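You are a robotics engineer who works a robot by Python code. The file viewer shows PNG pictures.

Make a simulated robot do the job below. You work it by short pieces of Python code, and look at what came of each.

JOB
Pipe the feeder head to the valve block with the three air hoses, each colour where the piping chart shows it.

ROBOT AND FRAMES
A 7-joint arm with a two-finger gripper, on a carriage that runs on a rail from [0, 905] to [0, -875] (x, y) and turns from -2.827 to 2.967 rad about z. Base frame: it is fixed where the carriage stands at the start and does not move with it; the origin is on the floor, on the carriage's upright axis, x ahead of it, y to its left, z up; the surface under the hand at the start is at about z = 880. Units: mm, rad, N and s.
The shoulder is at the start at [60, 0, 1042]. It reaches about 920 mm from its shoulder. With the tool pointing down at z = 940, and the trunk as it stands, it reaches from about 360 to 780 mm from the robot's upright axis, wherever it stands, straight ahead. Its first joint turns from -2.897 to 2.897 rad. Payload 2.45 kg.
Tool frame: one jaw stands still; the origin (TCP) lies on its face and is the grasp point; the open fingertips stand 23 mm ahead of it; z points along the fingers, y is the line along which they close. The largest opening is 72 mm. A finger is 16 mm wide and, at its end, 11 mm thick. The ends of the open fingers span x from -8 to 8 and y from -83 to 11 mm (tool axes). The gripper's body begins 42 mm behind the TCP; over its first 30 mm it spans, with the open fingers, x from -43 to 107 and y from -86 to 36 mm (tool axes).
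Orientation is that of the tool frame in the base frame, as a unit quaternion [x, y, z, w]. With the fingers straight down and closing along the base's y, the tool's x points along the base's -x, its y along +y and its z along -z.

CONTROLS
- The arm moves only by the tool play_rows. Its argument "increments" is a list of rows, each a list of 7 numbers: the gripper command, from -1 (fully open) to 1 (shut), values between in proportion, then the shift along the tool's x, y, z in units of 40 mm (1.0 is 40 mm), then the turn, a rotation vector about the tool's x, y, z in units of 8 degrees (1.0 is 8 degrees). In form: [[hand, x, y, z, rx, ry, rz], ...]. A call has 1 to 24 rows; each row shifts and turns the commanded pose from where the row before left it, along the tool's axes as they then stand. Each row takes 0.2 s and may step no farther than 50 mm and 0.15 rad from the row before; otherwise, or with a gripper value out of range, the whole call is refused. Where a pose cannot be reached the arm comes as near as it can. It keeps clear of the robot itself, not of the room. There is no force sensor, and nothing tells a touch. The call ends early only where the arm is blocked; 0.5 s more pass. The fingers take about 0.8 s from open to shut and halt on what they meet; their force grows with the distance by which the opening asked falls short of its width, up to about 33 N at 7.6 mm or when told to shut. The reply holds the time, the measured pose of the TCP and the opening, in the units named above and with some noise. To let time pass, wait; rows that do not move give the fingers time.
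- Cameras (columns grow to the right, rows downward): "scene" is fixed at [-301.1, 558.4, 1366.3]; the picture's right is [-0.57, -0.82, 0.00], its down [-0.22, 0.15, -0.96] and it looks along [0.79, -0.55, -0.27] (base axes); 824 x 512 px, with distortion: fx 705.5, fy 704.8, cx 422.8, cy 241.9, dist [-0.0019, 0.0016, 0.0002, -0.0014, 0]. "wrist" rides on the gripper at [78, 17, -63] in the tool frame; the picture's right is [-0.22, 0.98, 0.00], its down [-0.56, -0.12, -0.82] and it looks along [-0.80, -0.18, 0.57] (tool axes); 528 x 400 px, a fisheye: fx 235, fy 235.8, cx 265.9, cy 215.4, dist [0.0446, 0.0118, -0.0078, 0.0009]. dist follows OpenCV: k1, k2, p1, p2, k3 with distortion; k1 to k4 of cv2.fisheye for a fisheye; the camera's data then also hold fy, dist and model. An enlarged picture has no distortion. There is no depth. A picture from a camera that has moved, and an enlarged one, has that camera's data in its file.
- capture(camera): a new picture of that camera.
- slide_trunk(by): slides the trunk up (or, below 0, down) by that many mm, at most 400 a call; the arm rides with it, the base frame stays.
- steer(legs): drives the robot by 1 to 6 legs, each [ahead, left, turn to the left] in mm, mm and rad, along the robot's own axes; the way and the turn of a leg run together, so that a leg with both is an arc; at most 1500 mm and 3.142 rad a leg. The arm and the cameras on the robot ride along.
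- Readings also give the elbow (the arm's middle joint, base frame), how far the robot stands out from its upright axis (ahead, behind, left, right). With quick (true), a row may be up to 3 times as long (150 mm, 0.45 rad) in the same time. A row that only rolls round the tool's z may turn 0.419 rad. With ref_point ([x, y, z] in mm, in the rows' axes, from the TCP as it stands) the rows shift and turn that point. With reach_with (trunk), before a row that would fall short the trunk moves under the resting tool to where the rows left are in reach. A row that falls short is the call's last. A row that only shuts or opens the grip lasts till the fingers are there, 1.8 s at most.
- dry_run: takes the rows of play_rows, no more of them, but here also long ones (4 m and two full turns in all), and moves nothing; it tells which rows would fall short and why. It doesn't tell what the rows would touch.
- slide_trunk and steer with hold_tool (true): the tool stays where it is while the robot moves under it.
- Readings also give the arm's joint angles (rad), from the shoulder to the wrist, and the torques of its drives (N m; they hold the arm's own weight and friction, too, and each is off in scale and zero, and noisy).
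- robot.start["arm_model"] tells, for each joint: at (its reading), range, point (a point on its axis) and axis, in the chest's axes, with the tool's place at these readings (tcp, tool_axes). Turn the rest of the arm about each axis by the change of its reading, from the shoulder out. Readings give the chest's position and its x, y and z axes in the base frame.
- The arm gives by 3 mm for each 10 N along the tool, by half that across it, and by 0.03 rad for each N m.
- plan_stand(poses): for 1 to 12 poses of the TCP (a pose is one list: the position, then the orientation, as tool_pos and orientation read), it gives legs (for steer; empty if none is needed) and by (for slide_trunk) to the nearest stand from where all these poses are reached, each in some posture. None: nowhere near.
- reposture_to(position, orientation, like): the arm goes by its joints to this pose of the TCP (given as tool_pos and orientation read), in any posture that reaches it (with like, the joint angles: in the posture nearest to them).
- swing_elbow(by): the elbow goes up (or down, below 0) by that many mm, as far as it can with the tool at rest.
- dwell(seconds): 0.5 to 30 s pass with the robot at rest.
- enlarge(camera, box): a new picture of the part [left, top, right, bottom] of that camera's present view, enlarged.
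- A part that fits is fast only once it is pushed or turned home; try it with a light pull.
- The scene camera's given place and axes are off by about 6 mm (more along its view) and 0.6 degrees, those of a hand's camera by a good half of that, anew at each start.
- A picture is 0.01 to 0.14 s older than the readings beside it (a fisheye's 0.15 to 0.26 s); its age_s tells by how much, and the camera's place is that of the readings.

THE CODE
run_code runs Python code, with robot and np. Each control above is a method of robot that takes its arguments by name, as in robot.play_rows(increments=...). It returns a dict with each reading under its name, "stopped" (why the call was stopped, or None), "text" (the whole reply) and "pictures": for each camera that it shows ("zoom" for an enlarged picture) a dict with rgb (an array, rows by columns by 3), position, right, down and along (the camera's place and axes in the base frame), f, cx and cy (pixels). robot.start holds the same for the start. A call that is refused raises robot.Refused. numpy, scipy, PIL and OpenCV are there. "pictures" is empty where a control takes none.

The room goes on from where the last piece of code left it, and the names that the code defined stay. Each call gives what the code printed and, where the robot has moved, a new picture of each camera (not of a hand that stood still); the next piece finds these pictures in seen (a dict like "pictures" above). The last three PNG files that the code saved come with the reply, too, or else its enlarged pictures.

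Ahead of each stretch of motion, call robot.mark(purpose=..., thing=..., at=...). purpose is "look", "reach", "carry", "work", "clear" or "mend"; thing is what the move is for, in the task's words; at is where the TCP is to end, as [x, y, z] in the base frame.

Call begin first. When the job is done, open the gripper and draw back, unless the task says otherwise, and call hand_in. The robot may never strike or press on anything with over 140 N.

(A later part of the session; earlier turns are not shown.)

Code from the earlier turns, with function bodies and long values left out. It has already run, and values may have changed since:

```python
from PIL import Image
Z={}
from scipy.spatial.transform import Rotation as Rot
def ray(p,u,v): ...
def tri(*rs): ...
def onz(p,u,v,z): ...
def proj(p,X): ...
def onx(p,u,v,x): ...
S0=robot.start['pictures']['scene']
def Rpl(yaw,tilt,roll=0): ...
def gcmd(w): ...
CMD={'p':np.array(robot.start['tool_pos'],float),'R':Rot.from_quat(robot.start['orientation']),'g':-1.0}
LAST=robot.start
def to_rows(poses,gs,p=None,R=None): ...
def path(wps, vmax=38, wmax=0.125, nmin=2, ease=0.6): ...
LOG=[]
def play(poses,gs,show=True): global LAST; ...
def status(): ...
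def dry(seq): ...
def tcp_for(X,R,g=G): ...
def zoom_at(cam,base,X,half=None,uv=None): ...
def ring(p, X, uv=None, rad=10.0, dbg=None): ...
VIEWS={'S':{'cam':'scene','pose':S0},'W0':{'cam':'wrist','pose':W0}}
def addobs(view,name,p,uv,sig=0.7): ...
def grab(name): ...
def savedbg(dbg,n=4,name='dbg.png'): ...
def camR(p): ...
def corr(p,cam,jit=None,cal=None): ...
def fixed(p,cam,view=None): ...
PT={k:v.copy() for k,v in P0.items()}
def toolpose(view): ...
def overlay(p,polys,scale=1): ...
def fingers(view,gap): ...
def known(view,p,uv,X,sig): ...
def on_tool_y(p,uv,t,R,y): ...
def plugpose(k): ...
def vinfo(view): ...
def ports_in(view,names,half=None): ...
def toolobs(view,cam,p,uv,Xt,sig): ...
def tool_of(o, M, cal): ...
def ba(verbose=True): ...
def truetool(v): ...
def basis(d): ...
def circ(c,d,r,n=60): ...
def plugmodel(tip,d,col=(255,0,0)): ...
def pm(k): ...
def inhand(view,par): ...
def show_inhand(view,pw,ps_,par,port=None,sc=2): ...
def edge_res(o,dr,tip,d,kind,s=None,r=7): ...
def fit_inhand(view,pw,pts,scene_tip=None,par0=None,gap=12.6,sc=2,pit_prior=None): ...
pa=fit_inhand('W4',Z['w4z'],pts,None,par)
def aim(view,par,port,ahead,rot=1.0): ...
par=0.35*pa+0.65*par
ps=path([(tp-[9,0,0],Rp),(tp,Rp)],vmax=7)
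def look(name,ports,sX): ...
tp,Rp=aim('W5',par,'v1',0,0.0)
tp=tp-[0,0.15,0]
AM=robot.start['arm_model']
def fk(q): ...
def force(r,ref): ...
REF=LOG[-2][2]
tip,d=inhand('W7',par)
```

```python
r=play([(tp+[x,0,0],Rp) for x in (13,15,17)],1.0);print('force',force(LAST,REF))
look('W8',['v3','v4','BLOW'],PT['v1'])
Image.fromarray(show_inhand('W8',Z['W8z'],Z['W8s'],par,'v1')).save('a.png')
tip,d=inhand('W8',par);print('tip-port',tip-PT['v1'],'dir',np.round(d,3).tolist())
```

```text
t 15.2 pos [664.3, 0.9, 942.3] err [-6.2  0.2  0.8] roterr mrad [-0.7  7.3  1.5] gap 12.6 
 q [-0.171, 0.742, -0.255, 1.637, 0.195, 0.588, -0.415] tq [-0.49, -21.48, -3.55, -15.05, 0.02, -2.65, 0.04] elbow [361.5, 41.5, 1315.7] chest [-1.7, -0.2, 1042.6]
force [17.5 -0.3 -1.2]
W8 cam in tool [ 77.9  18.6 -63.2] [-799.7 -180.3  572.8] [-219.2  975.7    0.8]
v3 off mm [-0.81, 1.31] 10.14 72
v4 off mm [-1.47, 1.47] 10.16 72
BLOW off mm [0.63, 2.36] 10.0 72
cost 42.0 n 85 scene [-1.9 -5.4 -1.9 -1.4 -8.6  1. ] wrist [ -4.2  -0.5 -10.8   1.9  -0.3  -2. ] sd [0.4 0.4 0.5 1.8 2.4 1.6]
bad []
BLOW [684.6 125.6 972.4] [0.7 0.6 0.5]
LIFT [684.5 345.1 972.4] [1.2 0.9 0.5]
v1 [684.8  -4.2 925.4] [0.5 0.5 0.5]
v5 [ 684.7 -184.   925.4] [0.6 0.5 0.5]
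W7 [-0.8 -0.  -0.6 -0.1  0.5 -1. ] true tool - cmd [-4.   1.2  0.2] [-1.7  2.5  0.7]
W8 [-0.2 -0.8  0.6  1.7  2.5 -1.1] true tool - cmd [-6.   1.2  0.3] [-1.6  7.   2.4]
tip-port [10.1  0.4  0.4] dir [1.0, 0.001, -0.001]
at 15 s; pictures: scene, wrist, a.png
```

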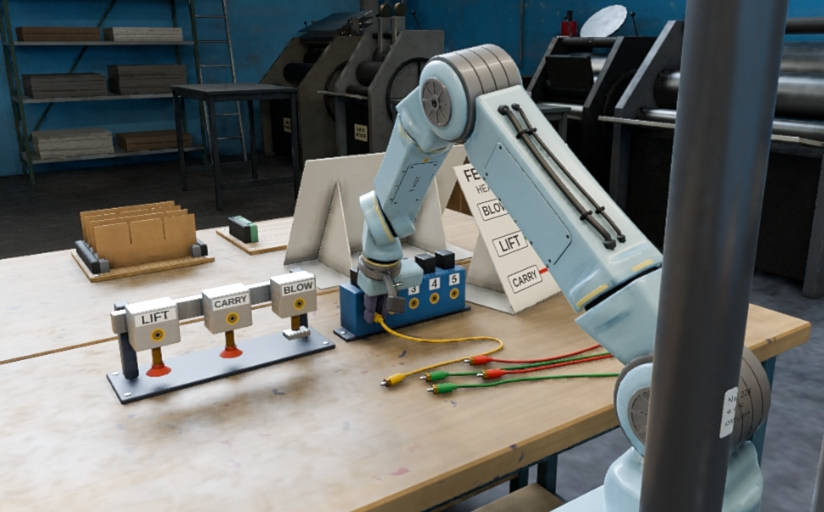

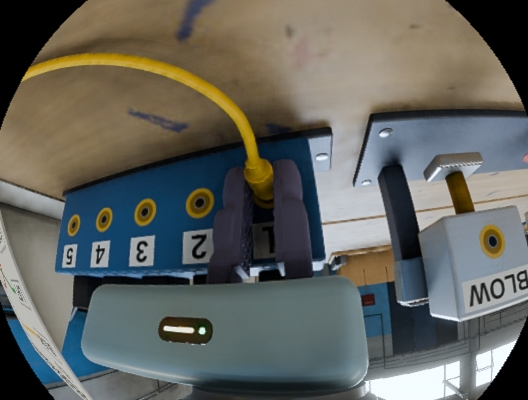

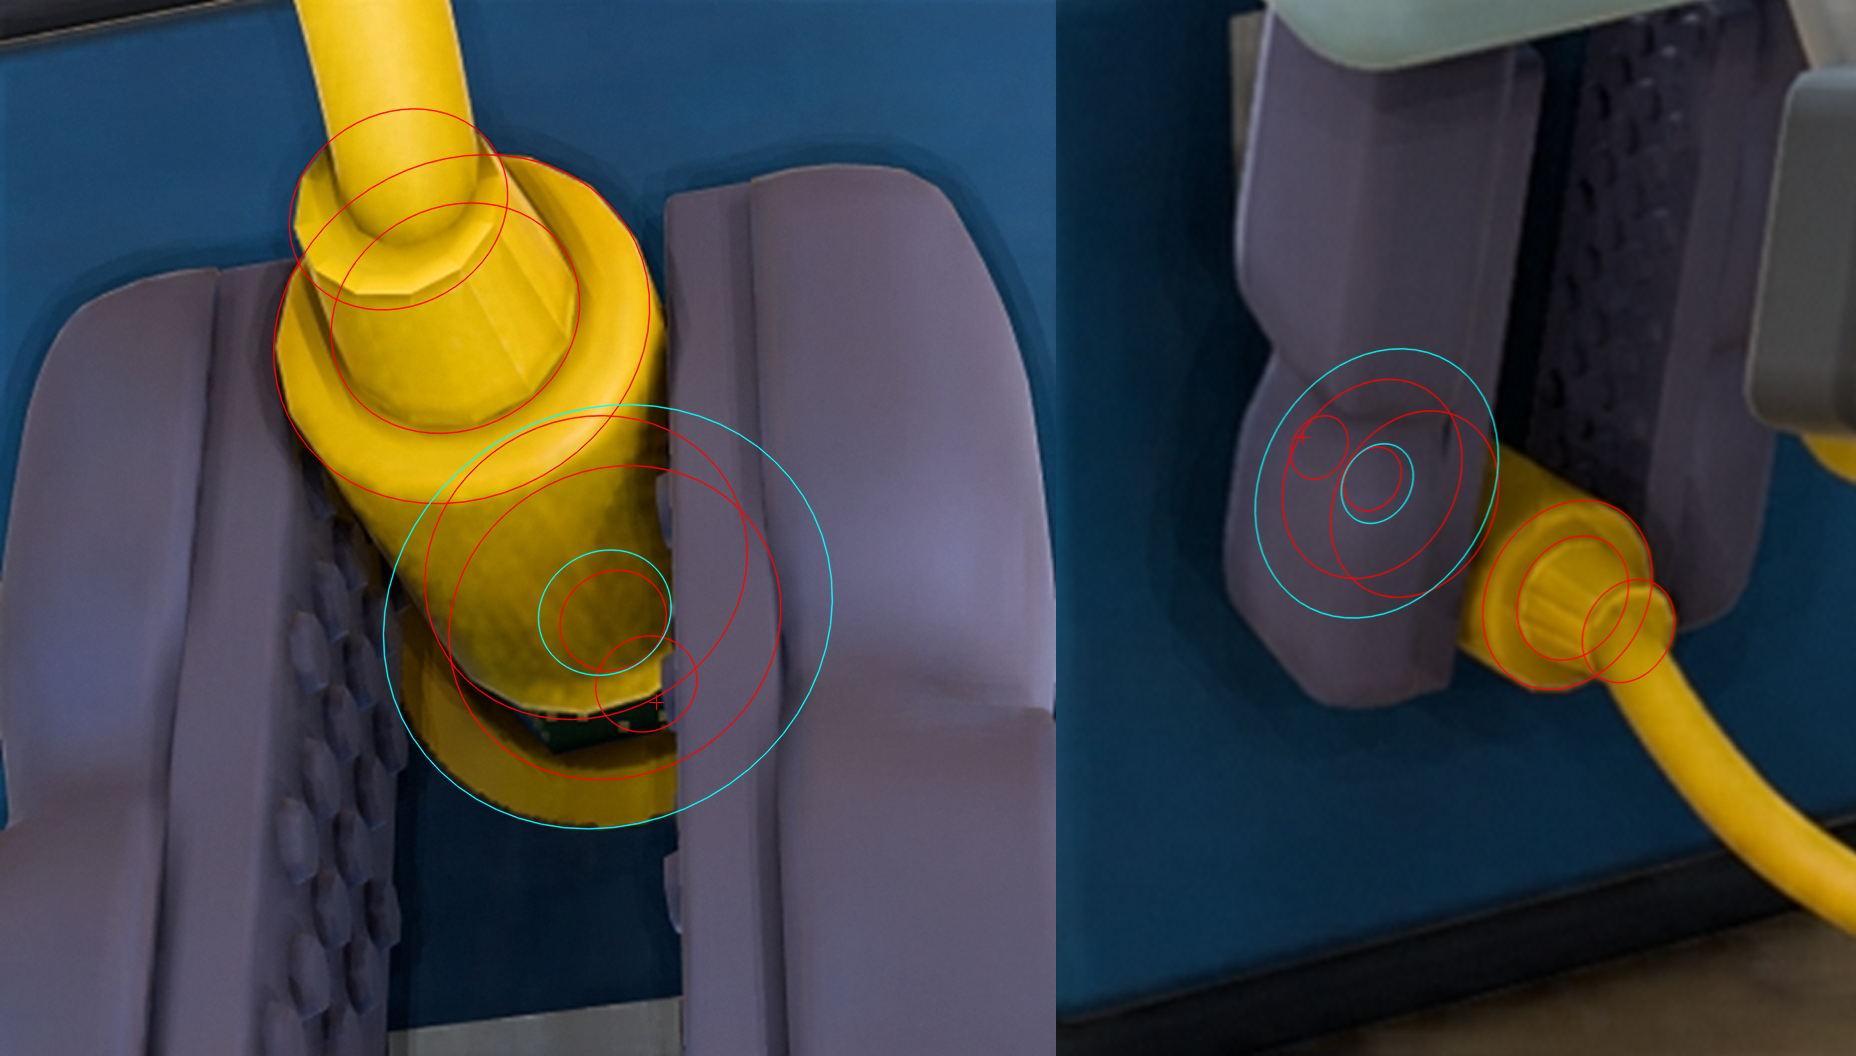

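```python
r=play([(tp+[x,0,0],Rp) for x in (18.5,20)],1.0);print('force',force(LAST,REF))
look('W9',['v3','v4','BLOW'],PT['v1'])
tip,d=inhand('W9',par);print('tip-port',tip-PT['v1'],'dir',np.round(d,3).tolist())
Image.fromarray(np.hstack([Z['W8z']['rgb'],Z['W9z']['rgb']])).save('a.png')
```

```text
t 15.8 pos [664.5, 0.9, 942.5] err [-9.   0.2  1. ] roterr mrad [-0.  13.5 -2.4] gap 12.6 
 q [-0.169, 0.745, -0.257, 1.628, 0.188, 0.604, -0.415] tq [0.61, -23.57, -4.58, -18.29, 0.06, -3.76, -0.04] elbow [356.8, 40.6, 1315.4] chest [-1.8, 0.2, 1043.1]
force [23.5 -1.9  1.2]
W9 cam in tool [ 77.5  17.4 -62.2] [-798.3 -177.7  575.4] [-218.2  975.9   -1.3]
v3 off mm [-0.97, -0.1] 10.03 72
v4 off mm [-1.23, -0.37] 10.03 72
BLOW off mm [-4.28, 1.11] 9.76 72
cost 44.1 n 88 scene [-2.3 -5.4 -2.  -1.3 -8.2  1.1] wrist [ -4.2  -0.5 -10.9   1.6  -0.3  -2.2] sd [0.4 0.4 0.5 1.8 2.4 1.6]
bad []
BLOW [684.8 125.5 972.4] [0.7 0.5 0.5]
LIFT [684.7 345.  972.4] [1.2 0.8 0.5]
v1 [684.8  -4.3 925.4] [0.5 0.4 0.5]
v5 [ 684.6 -184.1  925.4] [0.6 0.5 0.5]
W8 [-0.3 -0.8  0.7  1.8  2.  -0.7] true tool - cmd [-5.9  1.1  0.3] [-1.3  7.   1.9]
W9 [ 0.4 -0.2 -0.6 -0.2  3.3 -3.7] true tool - cmd [-8.8  1.   0.5] [-1.2 14.4  1.8]
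tip-port [10.1  0.3  0.3] dir [1.0, 0.001, -0.008]
at 16 s; pictures: scene, wrist, a.png
```

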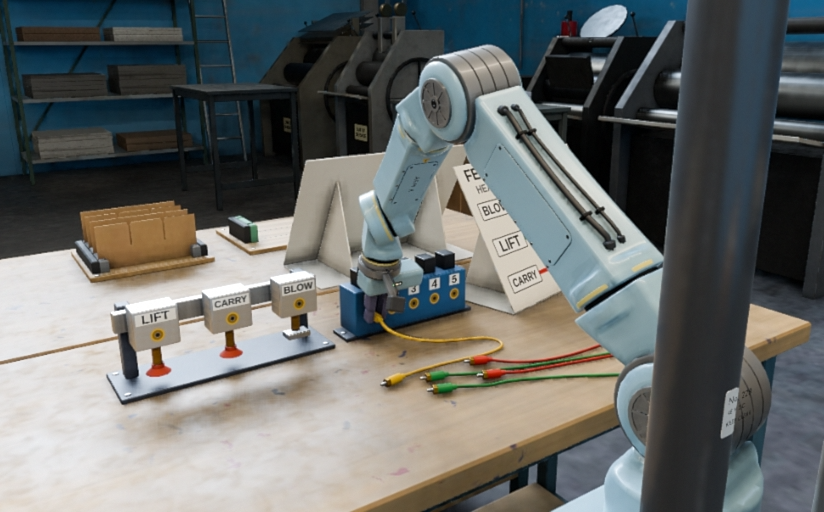

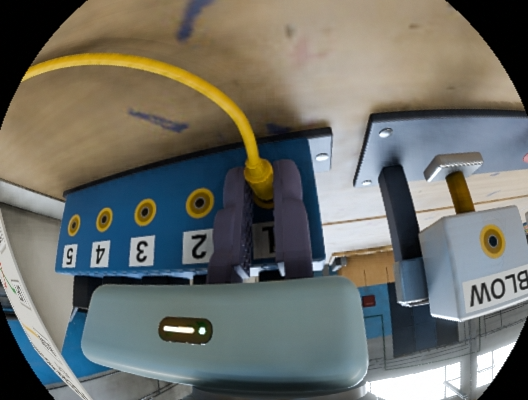

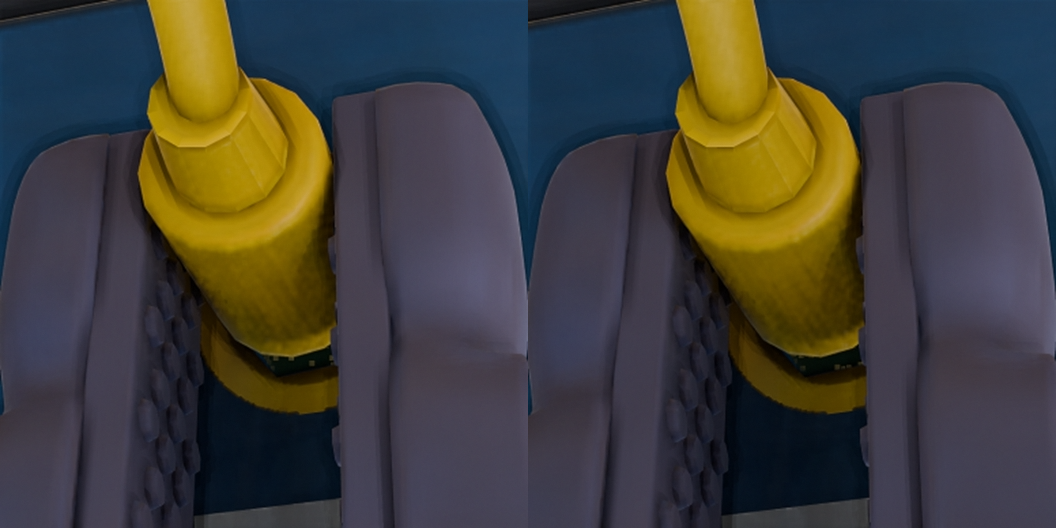

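```python
r=play([(tp+[x,0,0],Rp) for x in (15,10,7.5)],1.0);print('force',force(LAST,REF))
look('W10',['v3','v4','BLOW'],PT['v1'])
tip,d=inhand('W10',par);print('tip-port',tip-PT['v1'],'dir',np.round(d,3).tolist())
Z['s10']=robot.enlarge(camera='scene',box=[365,325,503,411])['pictures']['zoom']
Image.fromarray(np.hstack([Z['W9z']['rgb'],Z['W10z']['rgb']])).save('a.png');Image.fromarray(Z['s10']['rgb']).save('b.png')
```

```text
t 16.6 pos [664.0, 0.7, 941.9] err [3.  0.  0.4] roterr mrad [-3.6 -8.8  7.2] gap 12.6 
 q [-0.166, 0.731, -0.244, 1.658, 0.206, 0.557, -0.419] tq [1.62, -21.07, -4.05, -4.33, -0.52, 0.94, 0.11] elbow [353.1, 40.0, 1319.2] chest [0.4, -0.3, 1041.1]
force [-10.4  -2.7   2.8]
W10 cam in tool [ 77.9  17.6 -63.1] [-799.4 -177.8  574. ] [-218.7  975.8   -2.1]
v3 off mm [-0.94, 1.02] 10.1 72
v4 off mm [-1.03, 1.22] 10.11 72
BLOW off mm [1.43, 1.11] 10.19 72
cost 46.0 n 91 scene [-2.3 -5.3 -1.5 -1.2 -8.2  1.1] wrist [ -4.1  -0.5 -10.8   1.7  -0.6  -2.1] sd [0.4 0.4 0.5 1.8 2.4 1.5]
bad []
BLOW [684.6 125.4 972.5] [0.7 0.5 0.5]
LIFT [684.6 344.8 972.5] [1.1 0.8 0.5]
v1 [684.7  -4.4 925.5] [0.5 0.4 0.5]
v5 [ 684.5 -184.1  925.5] [0.6 0.5 0.5]
W9 [ 0.3 -0.2 -0.7 -0.4  3.6 -3.8] true tool - cmd [-8.9  0.9  0.6] [-1.3 14.3  2.1]
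W10 [ 0.6 -0.5  0.6  1.3 -1.7  1.2] true tool - cmd [3.5 0.6 0. ] [-0.8 -8.6  4.9]
tip-port [10.4  0.   0.4] dir [1.0, 0.004, 0.015]
at 17 s; pictures: scene, wrist, a.png, b.png
```

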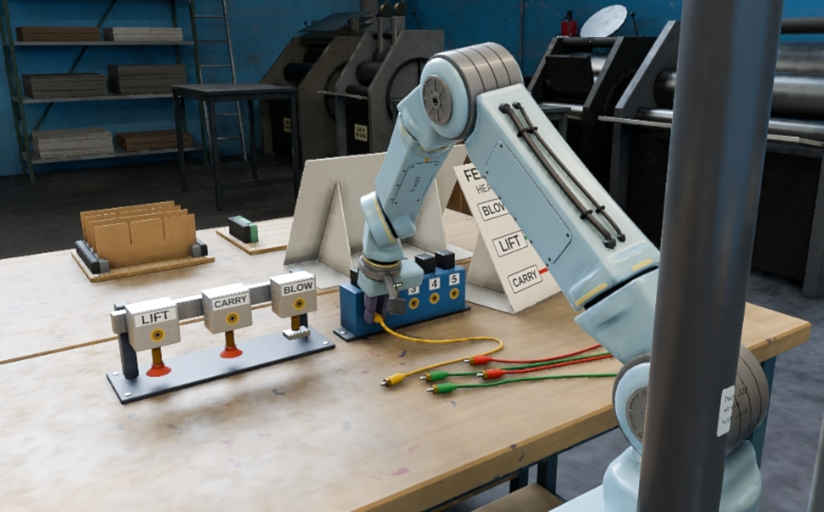

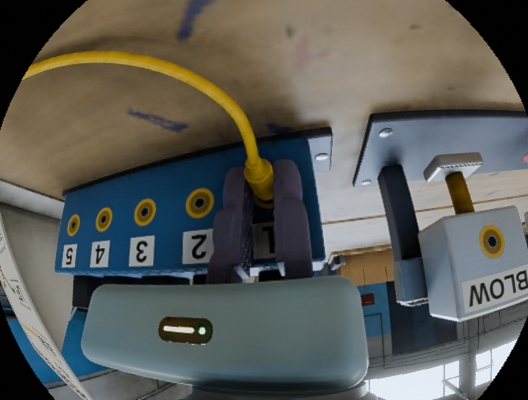

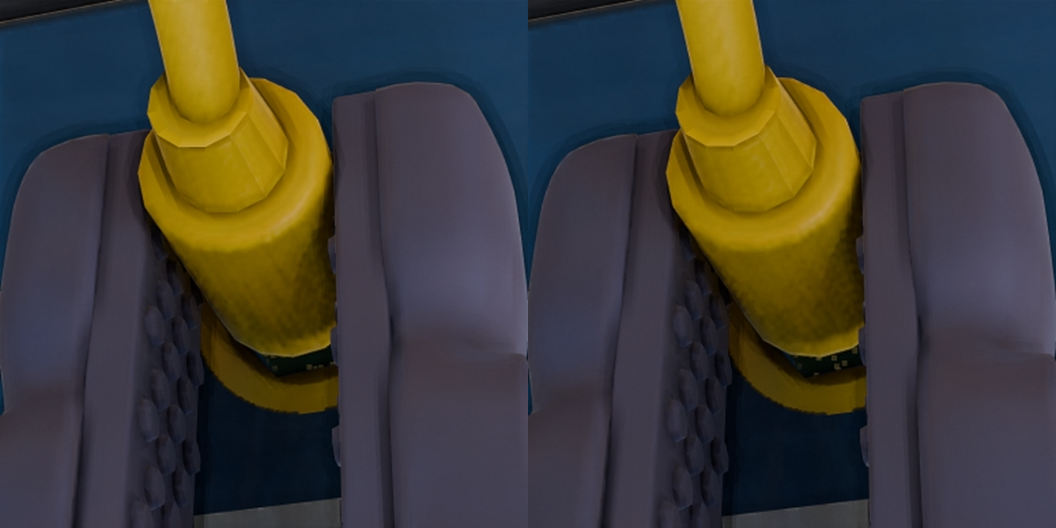

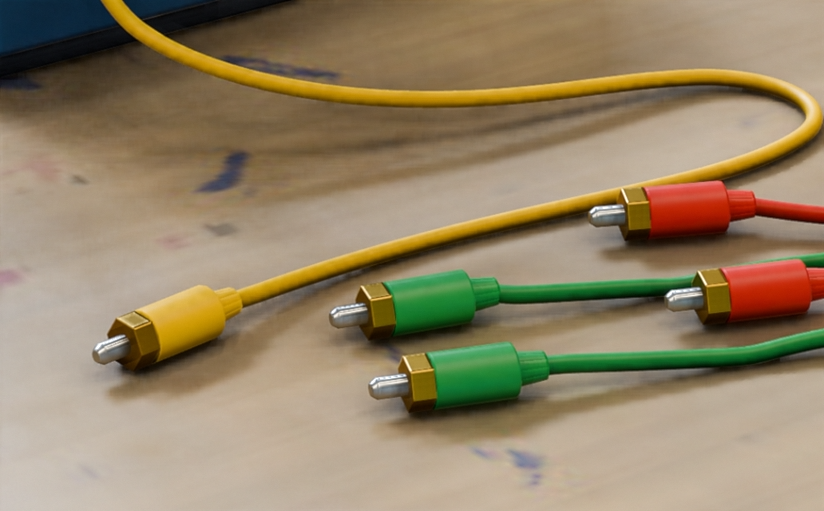

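```python
def from_scene(p,tip,back,z=886.7):
    fs=fixed(p,'scene');a=onz(fs,*tip,z);b=onz(fs,*back,z);d=a-b;print('tip',a,'back',b,'len',round(np.linalg.norm(d),1));d/=np.linalg.norm(d)
    return (a+b)/2-4.2*d,np.degrees(np.arctan2(d[1],d[0]))
c,yaw=from_scene(Z['s10'],(96,357),(238,299));print(c,yaw)
Rg=Rpl(yaw,11);tg=tcp_for(c,Rg,[0,-10,18])
def release(tp,Rp,thing,gap=28):
    home=tp+[9.8,0,0]
    robot.mark(purpose='clear',thing=thing,at=(home+[-12,2.5,30]).tolist())
    play([(home,Rp),(home+[0,1.2,0],Rp),(home+[-1,2.5,3],Rp),(home+[-5,2.5,14],Rp),(home+[-14,2.5,30],Rp)],gcmd(gap),show=False)
    return home
home=release(tp,Rp,'yellow hose, plug in valve 1')
robot.mark(purpose='reach',thing='yellow hose, plug for BLOW',at=tg.tolist())
ps=path([(np.array([590,18,985.]),Rpl(35,15)),(tg+[0,0,42],Rg)],vmax=30)
r=play(ps,gcmd(28));print(len(ps))
W11=grab('W11')
```

```text
tip [514.4  78.5 886.7] back [520.9  32.1 886.7] len 46.8
[518.3  51.1 886.7] 97.99008924286959
t 21.8 pos [508.9, 46.4, 946.9] err [0.1 0.1 0.5] roterr mrad [ 6.7  1.3 -0. ] gap 27.6 
 q [0.244, 0.564, 0.353, 2.007, -0.166, 0.716, -1.85] tq [-0.83, -16.73, 1.0, -6.6, -0.01, 0.08, 0.1] elbow [303.3, -48.4, 1367.1] chest [0.1, -0.6, 1042.9]
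16
W11 cam in tool [ 78.2  17.4 -62.8] [-798.5 -179.4  574.7] [-218.8  975.8    0.7]
at 22 s; pictures: scene, wrist
```

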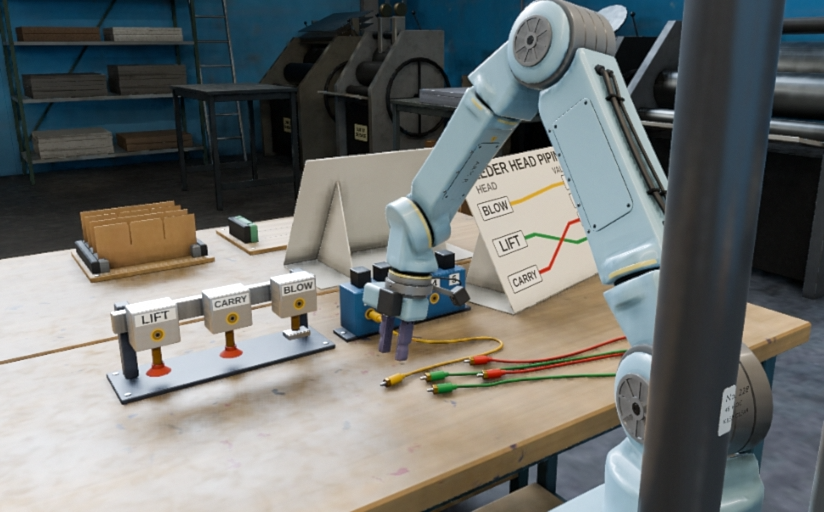

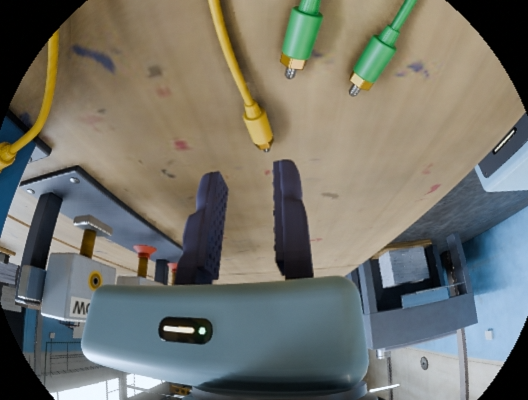

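```python
def szoom(X):
    u,v=proj(fixed(S0,'scene'),X)[0];l=int(u-69);t=int(v-43)
    return robot.enlarge(camera='scene',box=[l,t,l+138,t+86])['pictures']['zoom']
def show_pre(view,c,yaw,pit=0):
    d=np.array([np.cos(np.radians(yaw))*np.cos(np.radians(pit)),np.sin(np.radians(yaw))*np.cos(np.radians(pit)),np.sin(np.radians(pit))]);tip=c+27*d
    Z[view+'z']=robot.enlarge(camera='wrist',box=[215,85,299,169])['pictures']['zoom'];Z[view+'s']=szoom(c+[0,0,10])
    Image.fromarray(overlay(fixed(Z[view+'z'],'wrist',view),plugmodel(tip,d),1.5)).save('a.png')
    Image.fromarray(overlay(fixed(Z[view+'s'],'scene'),[(tip,(255,0,0)),(tip-45.6*d,(255,0,0))],1.5)).save('b.png')
ports_in('W11',['BLOW']);ba(False)
show_pre('W11',c,yaw)
```

```text
BLOW off mm [2.63, -1.75] 9.94 72
cost 47.1 n 92 scene [-1.9 -5.  -1.9 -1.  -8.4  1. ] wrist [ -4.1  -0.5 -11.    1.4  -0.5  -2.4] sd [0.4 0.4 0.4 1.8 2.4 1.5]
bad []
BLOW [684.4 125.5 972.5] [0.6 0.5 0.5]
LIFT [684.3 344.9 972.5] [1.1 0.8 0.5]
v1 [684.6  -4.3 925.5] [0.5 0.4 0.5]
v5 [ 684.4 -184.1  925.5] [0.6 0.5 0.5]
W10 [ 0.7 -0.5  0.6  1.5 -1.6  1.3] true tool - cmd [ 3.5  0.6 -0.1] [-0.7 -8.5  5.1]
W11 [-0.3  0.4 -0.4 -1.7 -2.3 -0.7] true tool - cmd [ 1.  -0.3  1.1] [ 7.9 -1.2 -3.1]
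at 22 s; pictures: a.png, b.png
```

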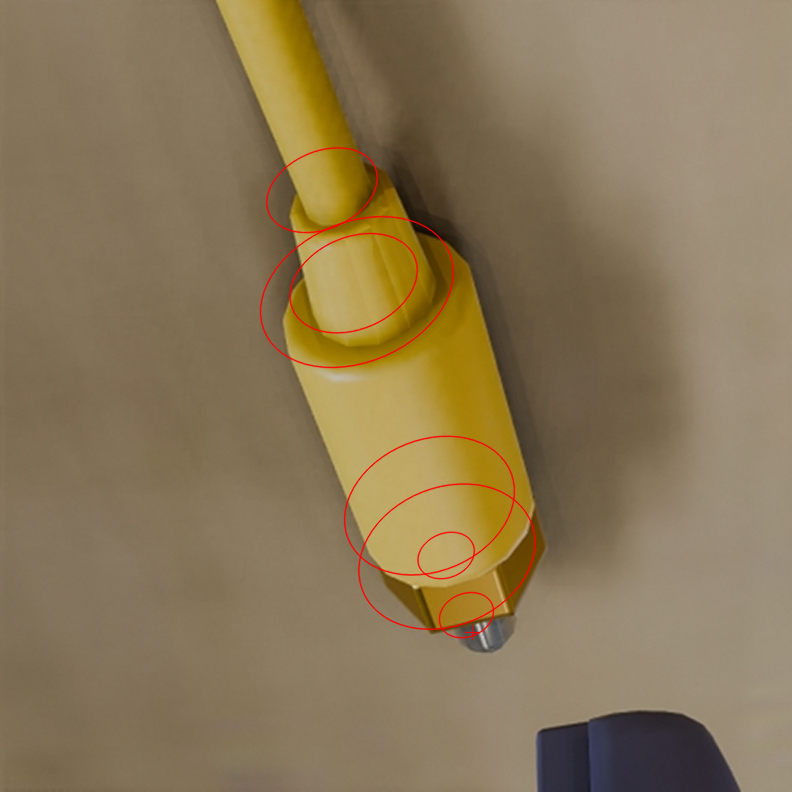

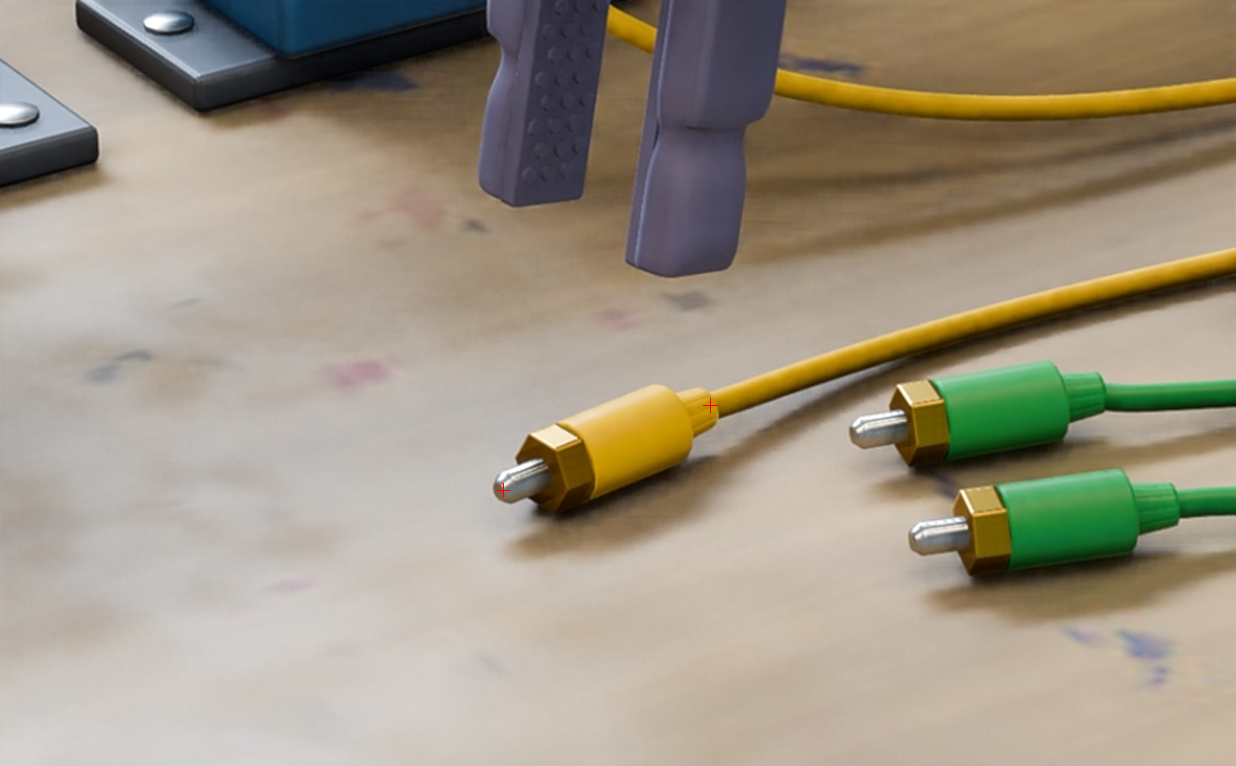

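```python
def tri_plug(view,wt,wb,st,sb):
    pw=fixed(Z[view+'z'],'wrist',view);fs=fixed(Z[view+'s'],'scene');o=[]
    for w,s in((wt,st),(wb,sb)):
        X,e=tri(ray(pw,w[0]/1.5,w[1]/1.5),ray(fs,s[0]/1.5,s[1]/1.5));o.append(X);print(X,np.round(e,1))
    d=o[0]-o[1];L=np.linalg.norm(d);d/=L;c=(o[0]+o[1])/2-4.2*d
    out=c,np.degrees(np.arctan2(d[1],d[0])),np.degrees(np.arcsin(d[2]));print(out,'len',round(L,1));return out
def pick(view,c,yaw,tilt,thing,side=8.5):
    Rg=Rpl(yaw,tilt);zt=880.8+23*np.cos(np.radians(tilt))+8*np.sin(np.radians(tilt))
    tg=tcp_for(c,Rg,[0,-side,(zt-c[2])/np.cos(np.radians(tilt))]);print('grasp',tg)
    robot.mark(purpose='reach',thing=thing,at=tg.tolist())
    ps=path([(tg+[0,0,20],Rg),(tg,Rg)],vmax=12)
    play(ps+[ps[-1]],[CMD['g']]*len(ps)+[1.0]);return tg,Rg
c,yaw,pit=tri_plug('W11',(489,645),(340,203),(502,489),(708,408))
tg,Rg=pick('W11',c,yaw,11,'yellow hose, plug for BLOW')
def after_pick(view,c,par):
    grab(view);Z[view+'z']=robot.enlarge(camera='wrist',box=[228,148,298,226])['pictures']['zoom'];Z[view+'s']=szoom(c+[0,0,10])
    Image.fromarray(overlay(fixed(Z[view+'z'],'wrist',view),plugmodel(*inhand(view,par)),2)).save('a.png')
    Image.fromarray(overlay(fixed(Z[view+'s'],'scene'),[(inhand(view,par)[0],(255,0,0))],1.5)).save('b.png')
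def par_guess(c,yaw,pit,tg,Rg,tilt):
    d=np.array([np.cos(np.radians(yaw))*np.cos(np.radians(pit)),np.sin(np.radians(yaw))*np.cos(np.radians(pit)),np.sin(np.radians(pit))])
    t=Rg.inv().apply(c+27*d-tg);return np.array([t[0],-5.5,t[2],tilt-pit,0.4])
par=par_guess(c,yaw,pit,tg,Rg,11);print(par)
after_pick('W12',c,par)
```

```text
[513.1  78.7 887.6] [0.1 0.1]
[519.8  33.8 886.9] [0. 0.]
(array([517. ,  52.1, 887.2]), np.float64(98.39847045893193), np.float64(0.9392307794294903)) len 45.4
grasp [509.1  47.4 904.9]
t 23.7 pos [509.1, 47.2, 904.7] err [-0.  -0.2 -0.2] roterr mrad [ 0.7  5.9 -1. ] gap 12.3 
 q [0.22, 0.648, 0.33, 2.025, -0.168, 0.604, -1.812] tq [-0.35, -17.83, 1.21, -5.54, -0.11, 0.05, 0.09] elbow [328.6, -48.8, 1347.5] chest [0.1, -0.6, 1042.9]
[-26.6  -5.5  22.8  10.1   0.4]
W12 cam in tool [ 78.2  17.5 -62.4] [-797.5 -178.1  576.5] [-217.8  976.     0.3]
at 24 s; pictures: scene, wrist, a.png, b.png
```

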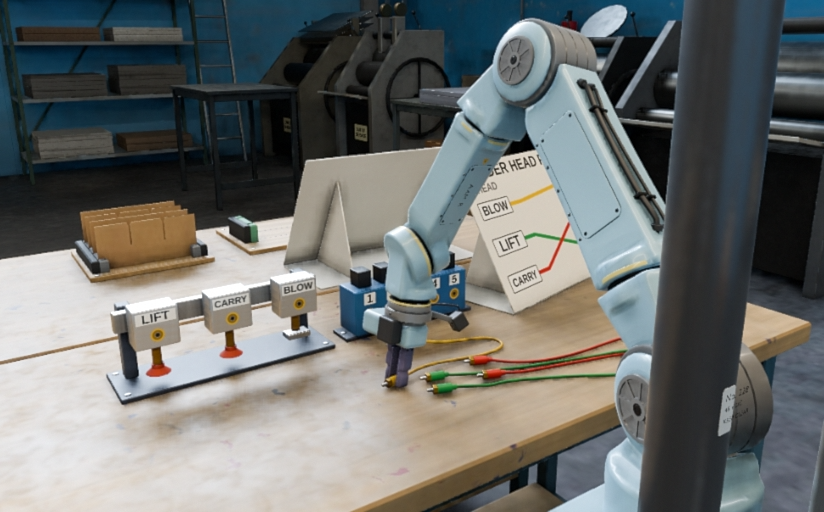

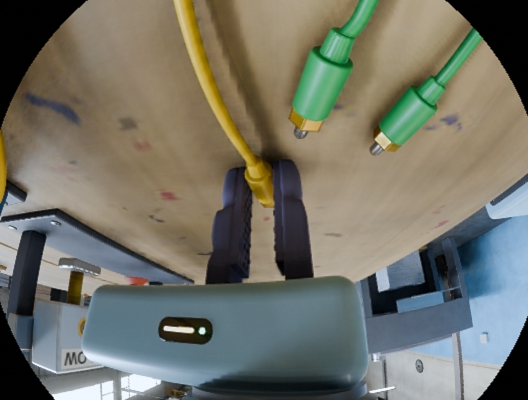

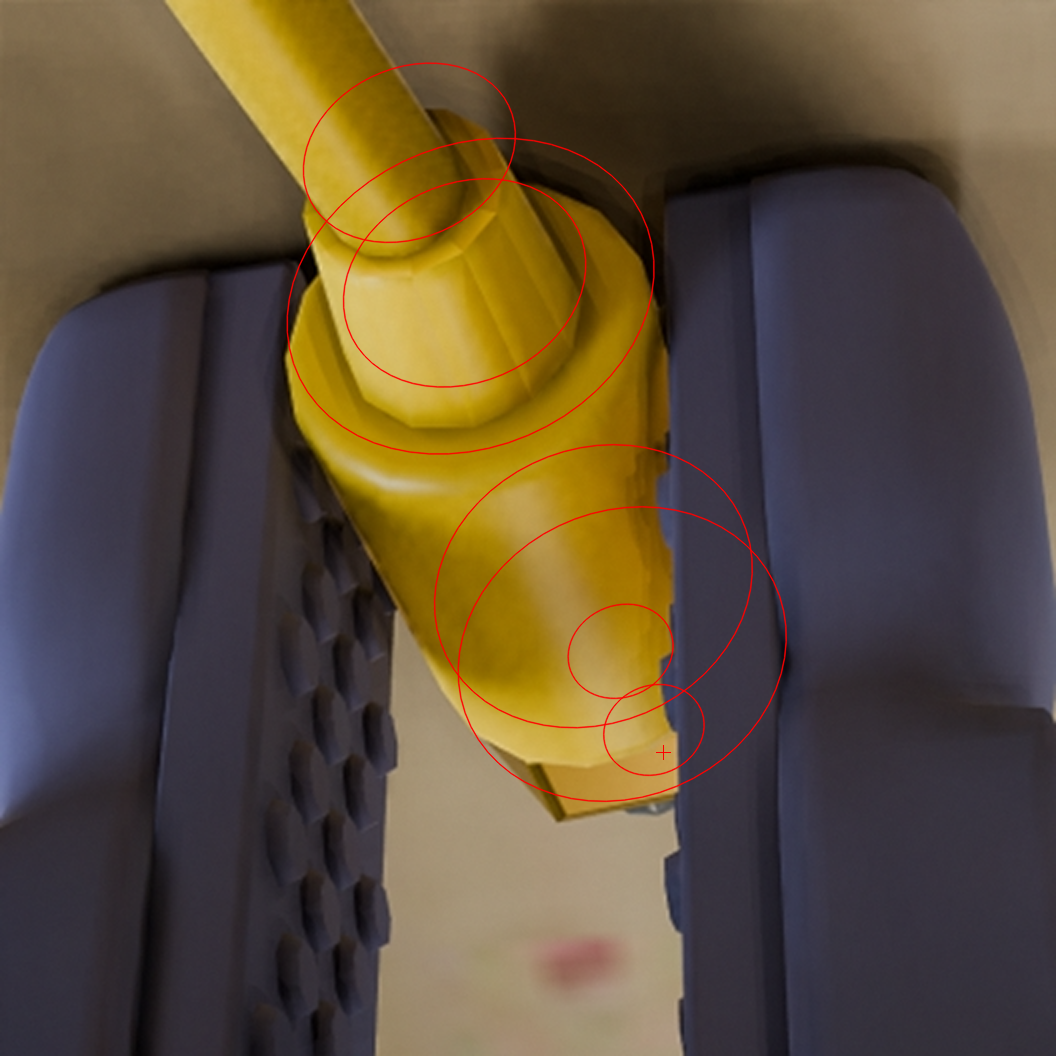

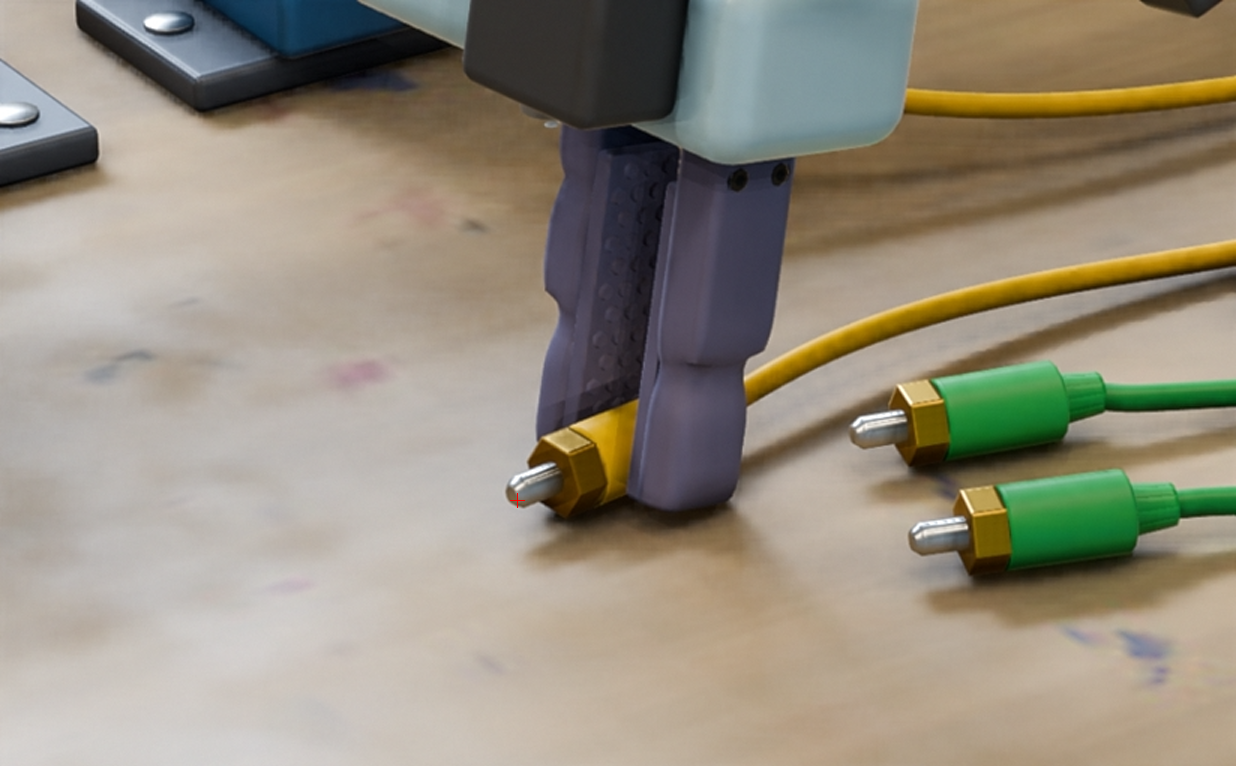

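```python
pts={'side':[(298,425),(345,510),(400,610),(445,695),(650,290),(664,340)],'front':[(490,742),(535,762),(590,766),(640,755)],'back':[(555,188),(600,210),(635,252),(287,355),(303,300)],
'boot':[(304,210),(320,235),(365,255),(415,264),(458,255),(495,212),(440,110)],'junc':[(362,398),(412,426),(475,426),(535,398),(572,350)]}
pa=fit_inhand('W12',Z['W12z'],pts,None,par,gap=12.3)
par=fit_inhand('W12',Z['W12z'],pts,[('W12',Z['W12s'],(513/1.5,493/1.5),0)],par,gap=12.3,pit_prior=10.1)
def pre_pose(par,port,ahead):
    R=Rpl(-par[4],par[3]);return tcp_for(PT[port]+[ahead,0,0],R,par[:3]),R
tp,Rp=pre_pose(par,'BLOW',-8);tp=tp+[0,-0.7,0];print(tp)
robot.mark(purpose='carry',thing='yellow hose, plug for BLOW',at=(tp+[18,0,0]).tolist())
ps=path([(tg+[6,8,32],Rpl(yaw-12,11)),(np.array([580,112,980.]),Rpl(28,10.5)),(tp-[22,0,0],Rp),(tp,Rp)],vmax=26)
r=play(ps,1.0);print(len(ps))
look('W13',['CARRY','LIFT','v2','v3'],PT['BLOW'])
Image.fromarray(show_inhand('W13',Z['W13z'],Z['W13s'],par,'BLOW')).save('a.png')
tip,d=inhand('W13',par);print('tip-port',tip-PT['BLOW'],'dir',np.round(d,3).tolist())
```

```text
fit [-27.3, -5.82, 21.08, 9.77, 0.18, 6.94, 4.58, 3.43] sd [0.7, 0.22, 0.49, 0.48, 0.29, 0.05, 0.09, 0.09] cost 9.2
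fit [-27.43, -5.84, 21.2, 9.74, 0.2, 6.95, 4.59, 3.44] sd [0.42, 0.18, 0.31, 0.38, 0.28, 0.04, 0.08, 0.08] cost 9.4
[645.8 130.7 988.7]
t 28.0 pos [644.6, 128.6, 989.6] err [-1.2 -2.1  0.9] roterr mrad [-1.8 -4.2  1.3] gap 12.3 
 q [-0.443, 0.71, -0.342, 1.527, 0.024, 0.909, -0.211] tq [-0.13, -20.47, -3.29, -8.65, -0.35, 0.06, 0.02] elbow [327.1, 113.7, 1326.5] chest [0.0, -0.6, 1042.9]
19
W13 cam in tool [ 77.3  18.7 -63.8] [-798.3 -179.1  575. ] [-218.3  975.9    0.9]
CARRY off mm [1.98, 1.38] 10.08 72
LIFT no fit None
v2 off mm [-1.13, 1.32] 10.12 72
v3 off mm [-1.68, 1.5] 10.13 72
cost 49.6 n 95 scene [-1.4 -4.9 -2.6 -0.8 -8.9  1. ] wrist [ -4.2  -0.6 -11.    1.3   0.2  -2.7] sd [0.4 0.4 0.4 1.8 2.3 1.5]
bad []
BLOW [684.4 125.7 972.6] [0.6 0.5 0.5]
LIFT [684.1 345.3 972.6] [1.1 0.8 0.5]
v1 [684.5  -4.2 925.6] [0.4 0.4 0.5]
v5 [ 684.5 -184.   925.6] [0.5 0.5 0.5]
W12 [ 0. -0.  0. -0.  0.  0.] true tool - cmd [-0.  -0.5 -0.9] [-1.8  5.6 -1. ]
W13 [-0.3 -0.8  1.2  1.8  0.5 -0.4] true tool - cmd [-0.3 -1.3  0.5] [-2.4 -1.5  1.2]
tip-port [-8.2 -2.2  0.4] dir [1.0, 0.001, 0.001]
at 28 s; pictures: scene, wrist, a.png
```

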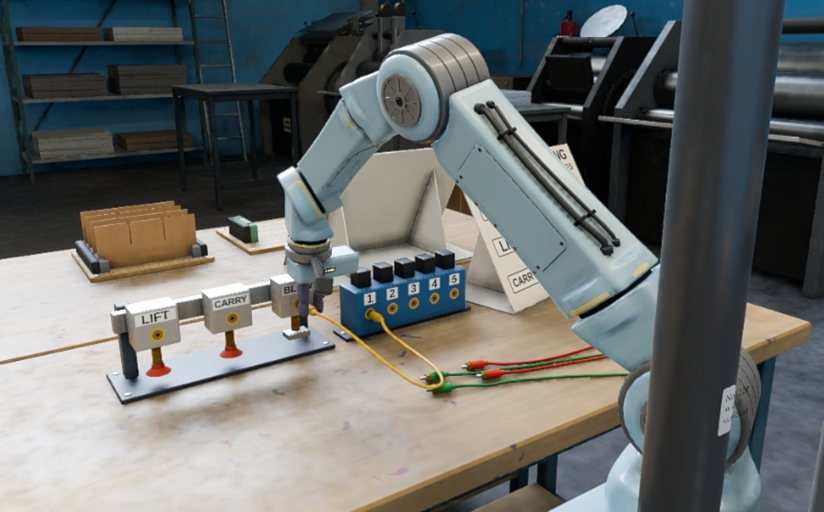

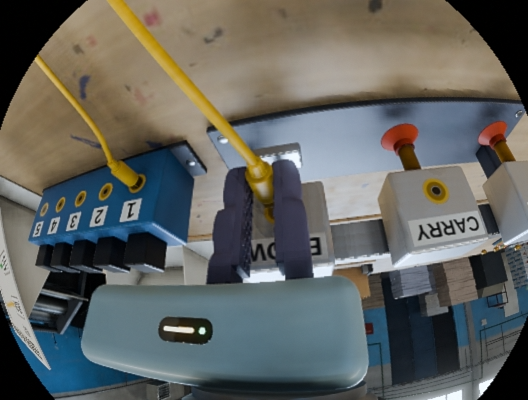

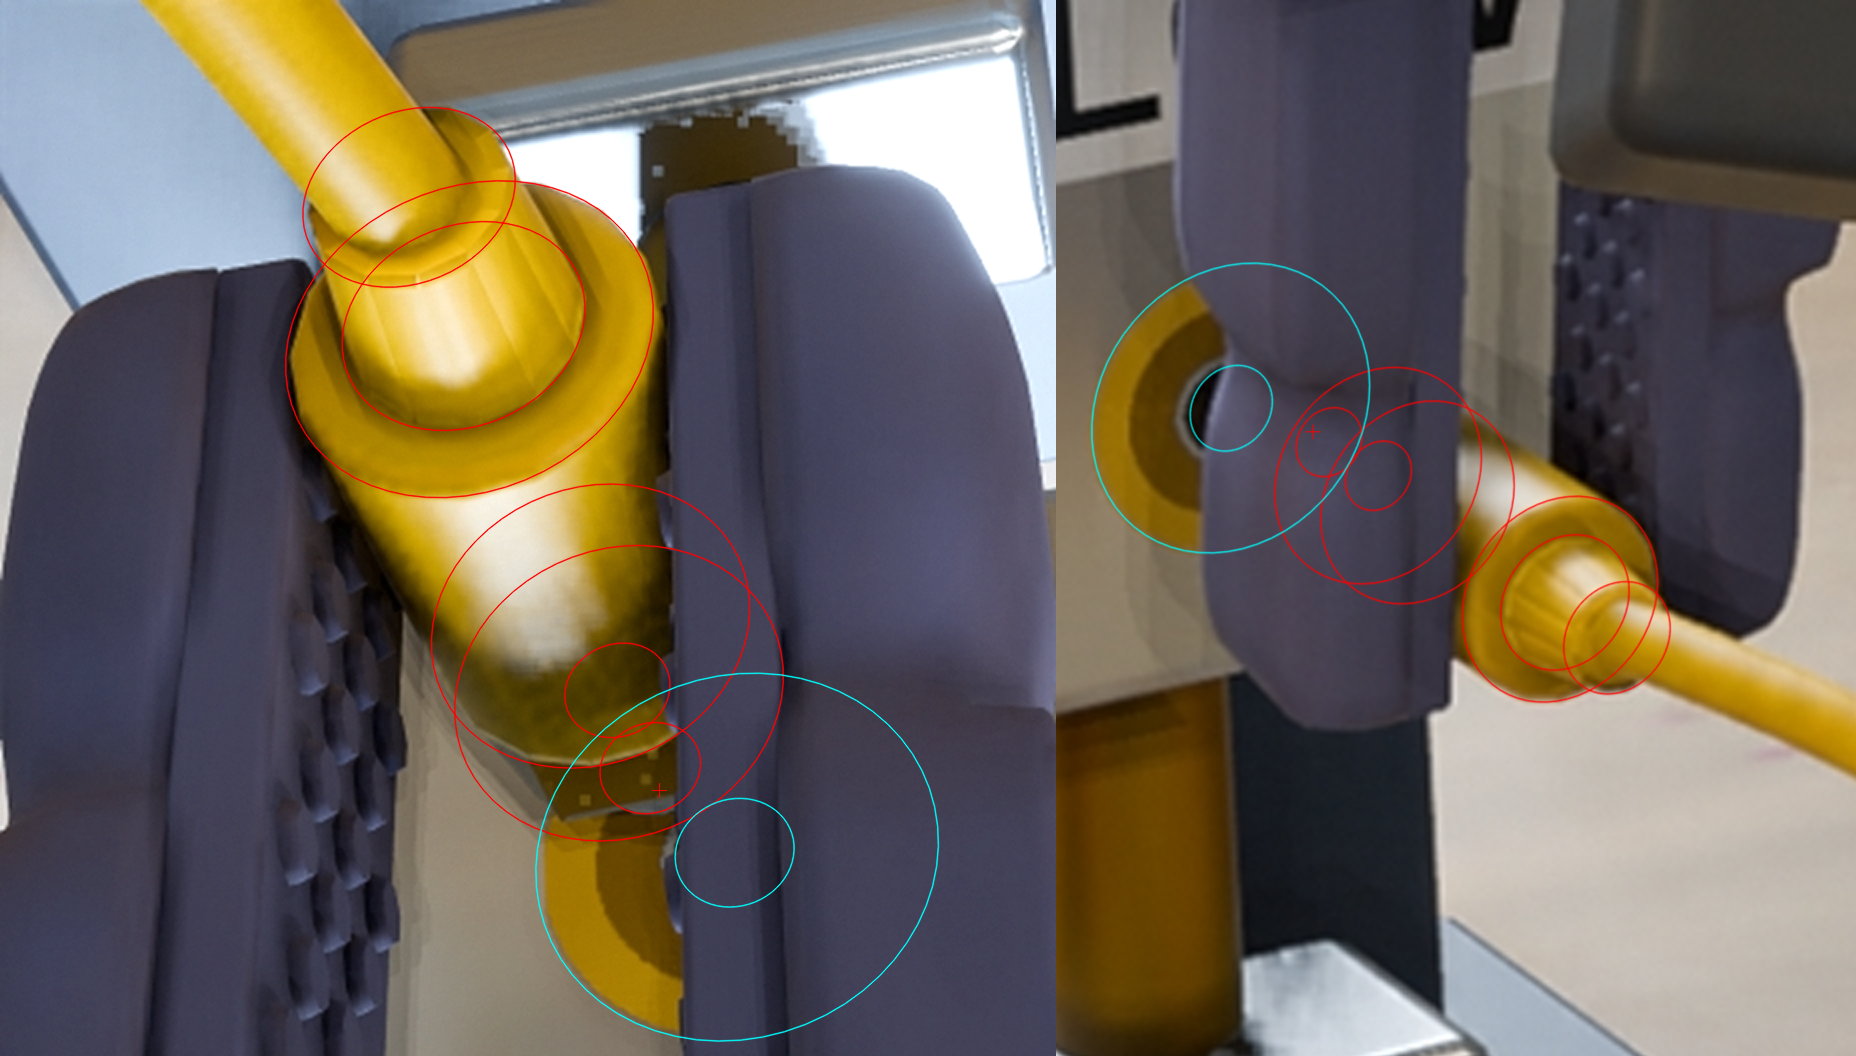

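```python
tp,Rp=aim('W13',par,'BLOW',-2.5,0.0);print(tp)
r=play([(tp-[3,0,0],Rp),(tp,Rp)],1.0)
def check(name,port,others):
    look(name,others,PT[port]);Image.fromarray(show_inhand(name,Z[name+'z'],Z[name+'s'],par,port)).save('a.png')
    tip,d=inhand(name,par);print('tip-port',tip-PT[port],'dir',np.round(d,3).tolist())
check('W14','BLOW',['CARRY','v2','v3']);REF=LAST
```

```text
[651.5 133.  988.4]
t 29.0 pos [652.9, 130.2, 987.8] err [ 1.4 -2.8 -0.6] roterr mrad [-1.8 -2.2  1.3] gap 12.3 
 q [-0.44, 0.726, -0.34, 1.499, 0.021, 0.923, -0.211] tq [-0.64, -21.18, -3.26, -8.45, -0.28, -0.1, 0.08] elbow [333.5, 115.4, 1322.5] chest [0.2, -0.6, 1042.9]
W14 cam in tool [ 79.7  19.2 -62.4] [-800.1 -178.3  572.6] [-217.9  976.    -0.2]
CARRY off mm [0.47, -0.93] 9.95 72
v2 off mm [1.06, -0.71] 10.03 72
v3 off mm [1.19, -0.79] 10.03 72
cost 50.2 n 98 scene [-1.4 -4.9 -2.7 -0.8 -9.   0.9] wrist [ -4.2  -0.6 -11.    1.3   0.1  -2.7] sd [0.4 0.4 0.4 1.8 2.1 1.4]
bad []
BLOW [684.4 125.7 972.6] [0.6 0.5 0.5]
LIFT [684.1 345.3 972.6] [1.  0.7 0.5]
v1 [684.6  -4.1 925.6] [0.4 0.4 0.5]
v5 [ 684.5 -184.   925.6] [0.5 0.4 0.5]
W13 [-0.2 -0.9  1.2  1.9  0.6 -0.5] true tool - cmd [-0.3 -1.3  0.4] [-2.5 -1.4  1.3]
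W14 [-0.3  0.5 -0.2 -0.9 -0.7  0.6] true tool - cmd [-0.2 -1.5 -0.5] [-2.3 -5.2  0.3]
tip-port [-2.4 -0.2 -0.7] dir [1.0, 0.0, 0.005]
at 29 s; pictures: scene, wrist, a.png
```

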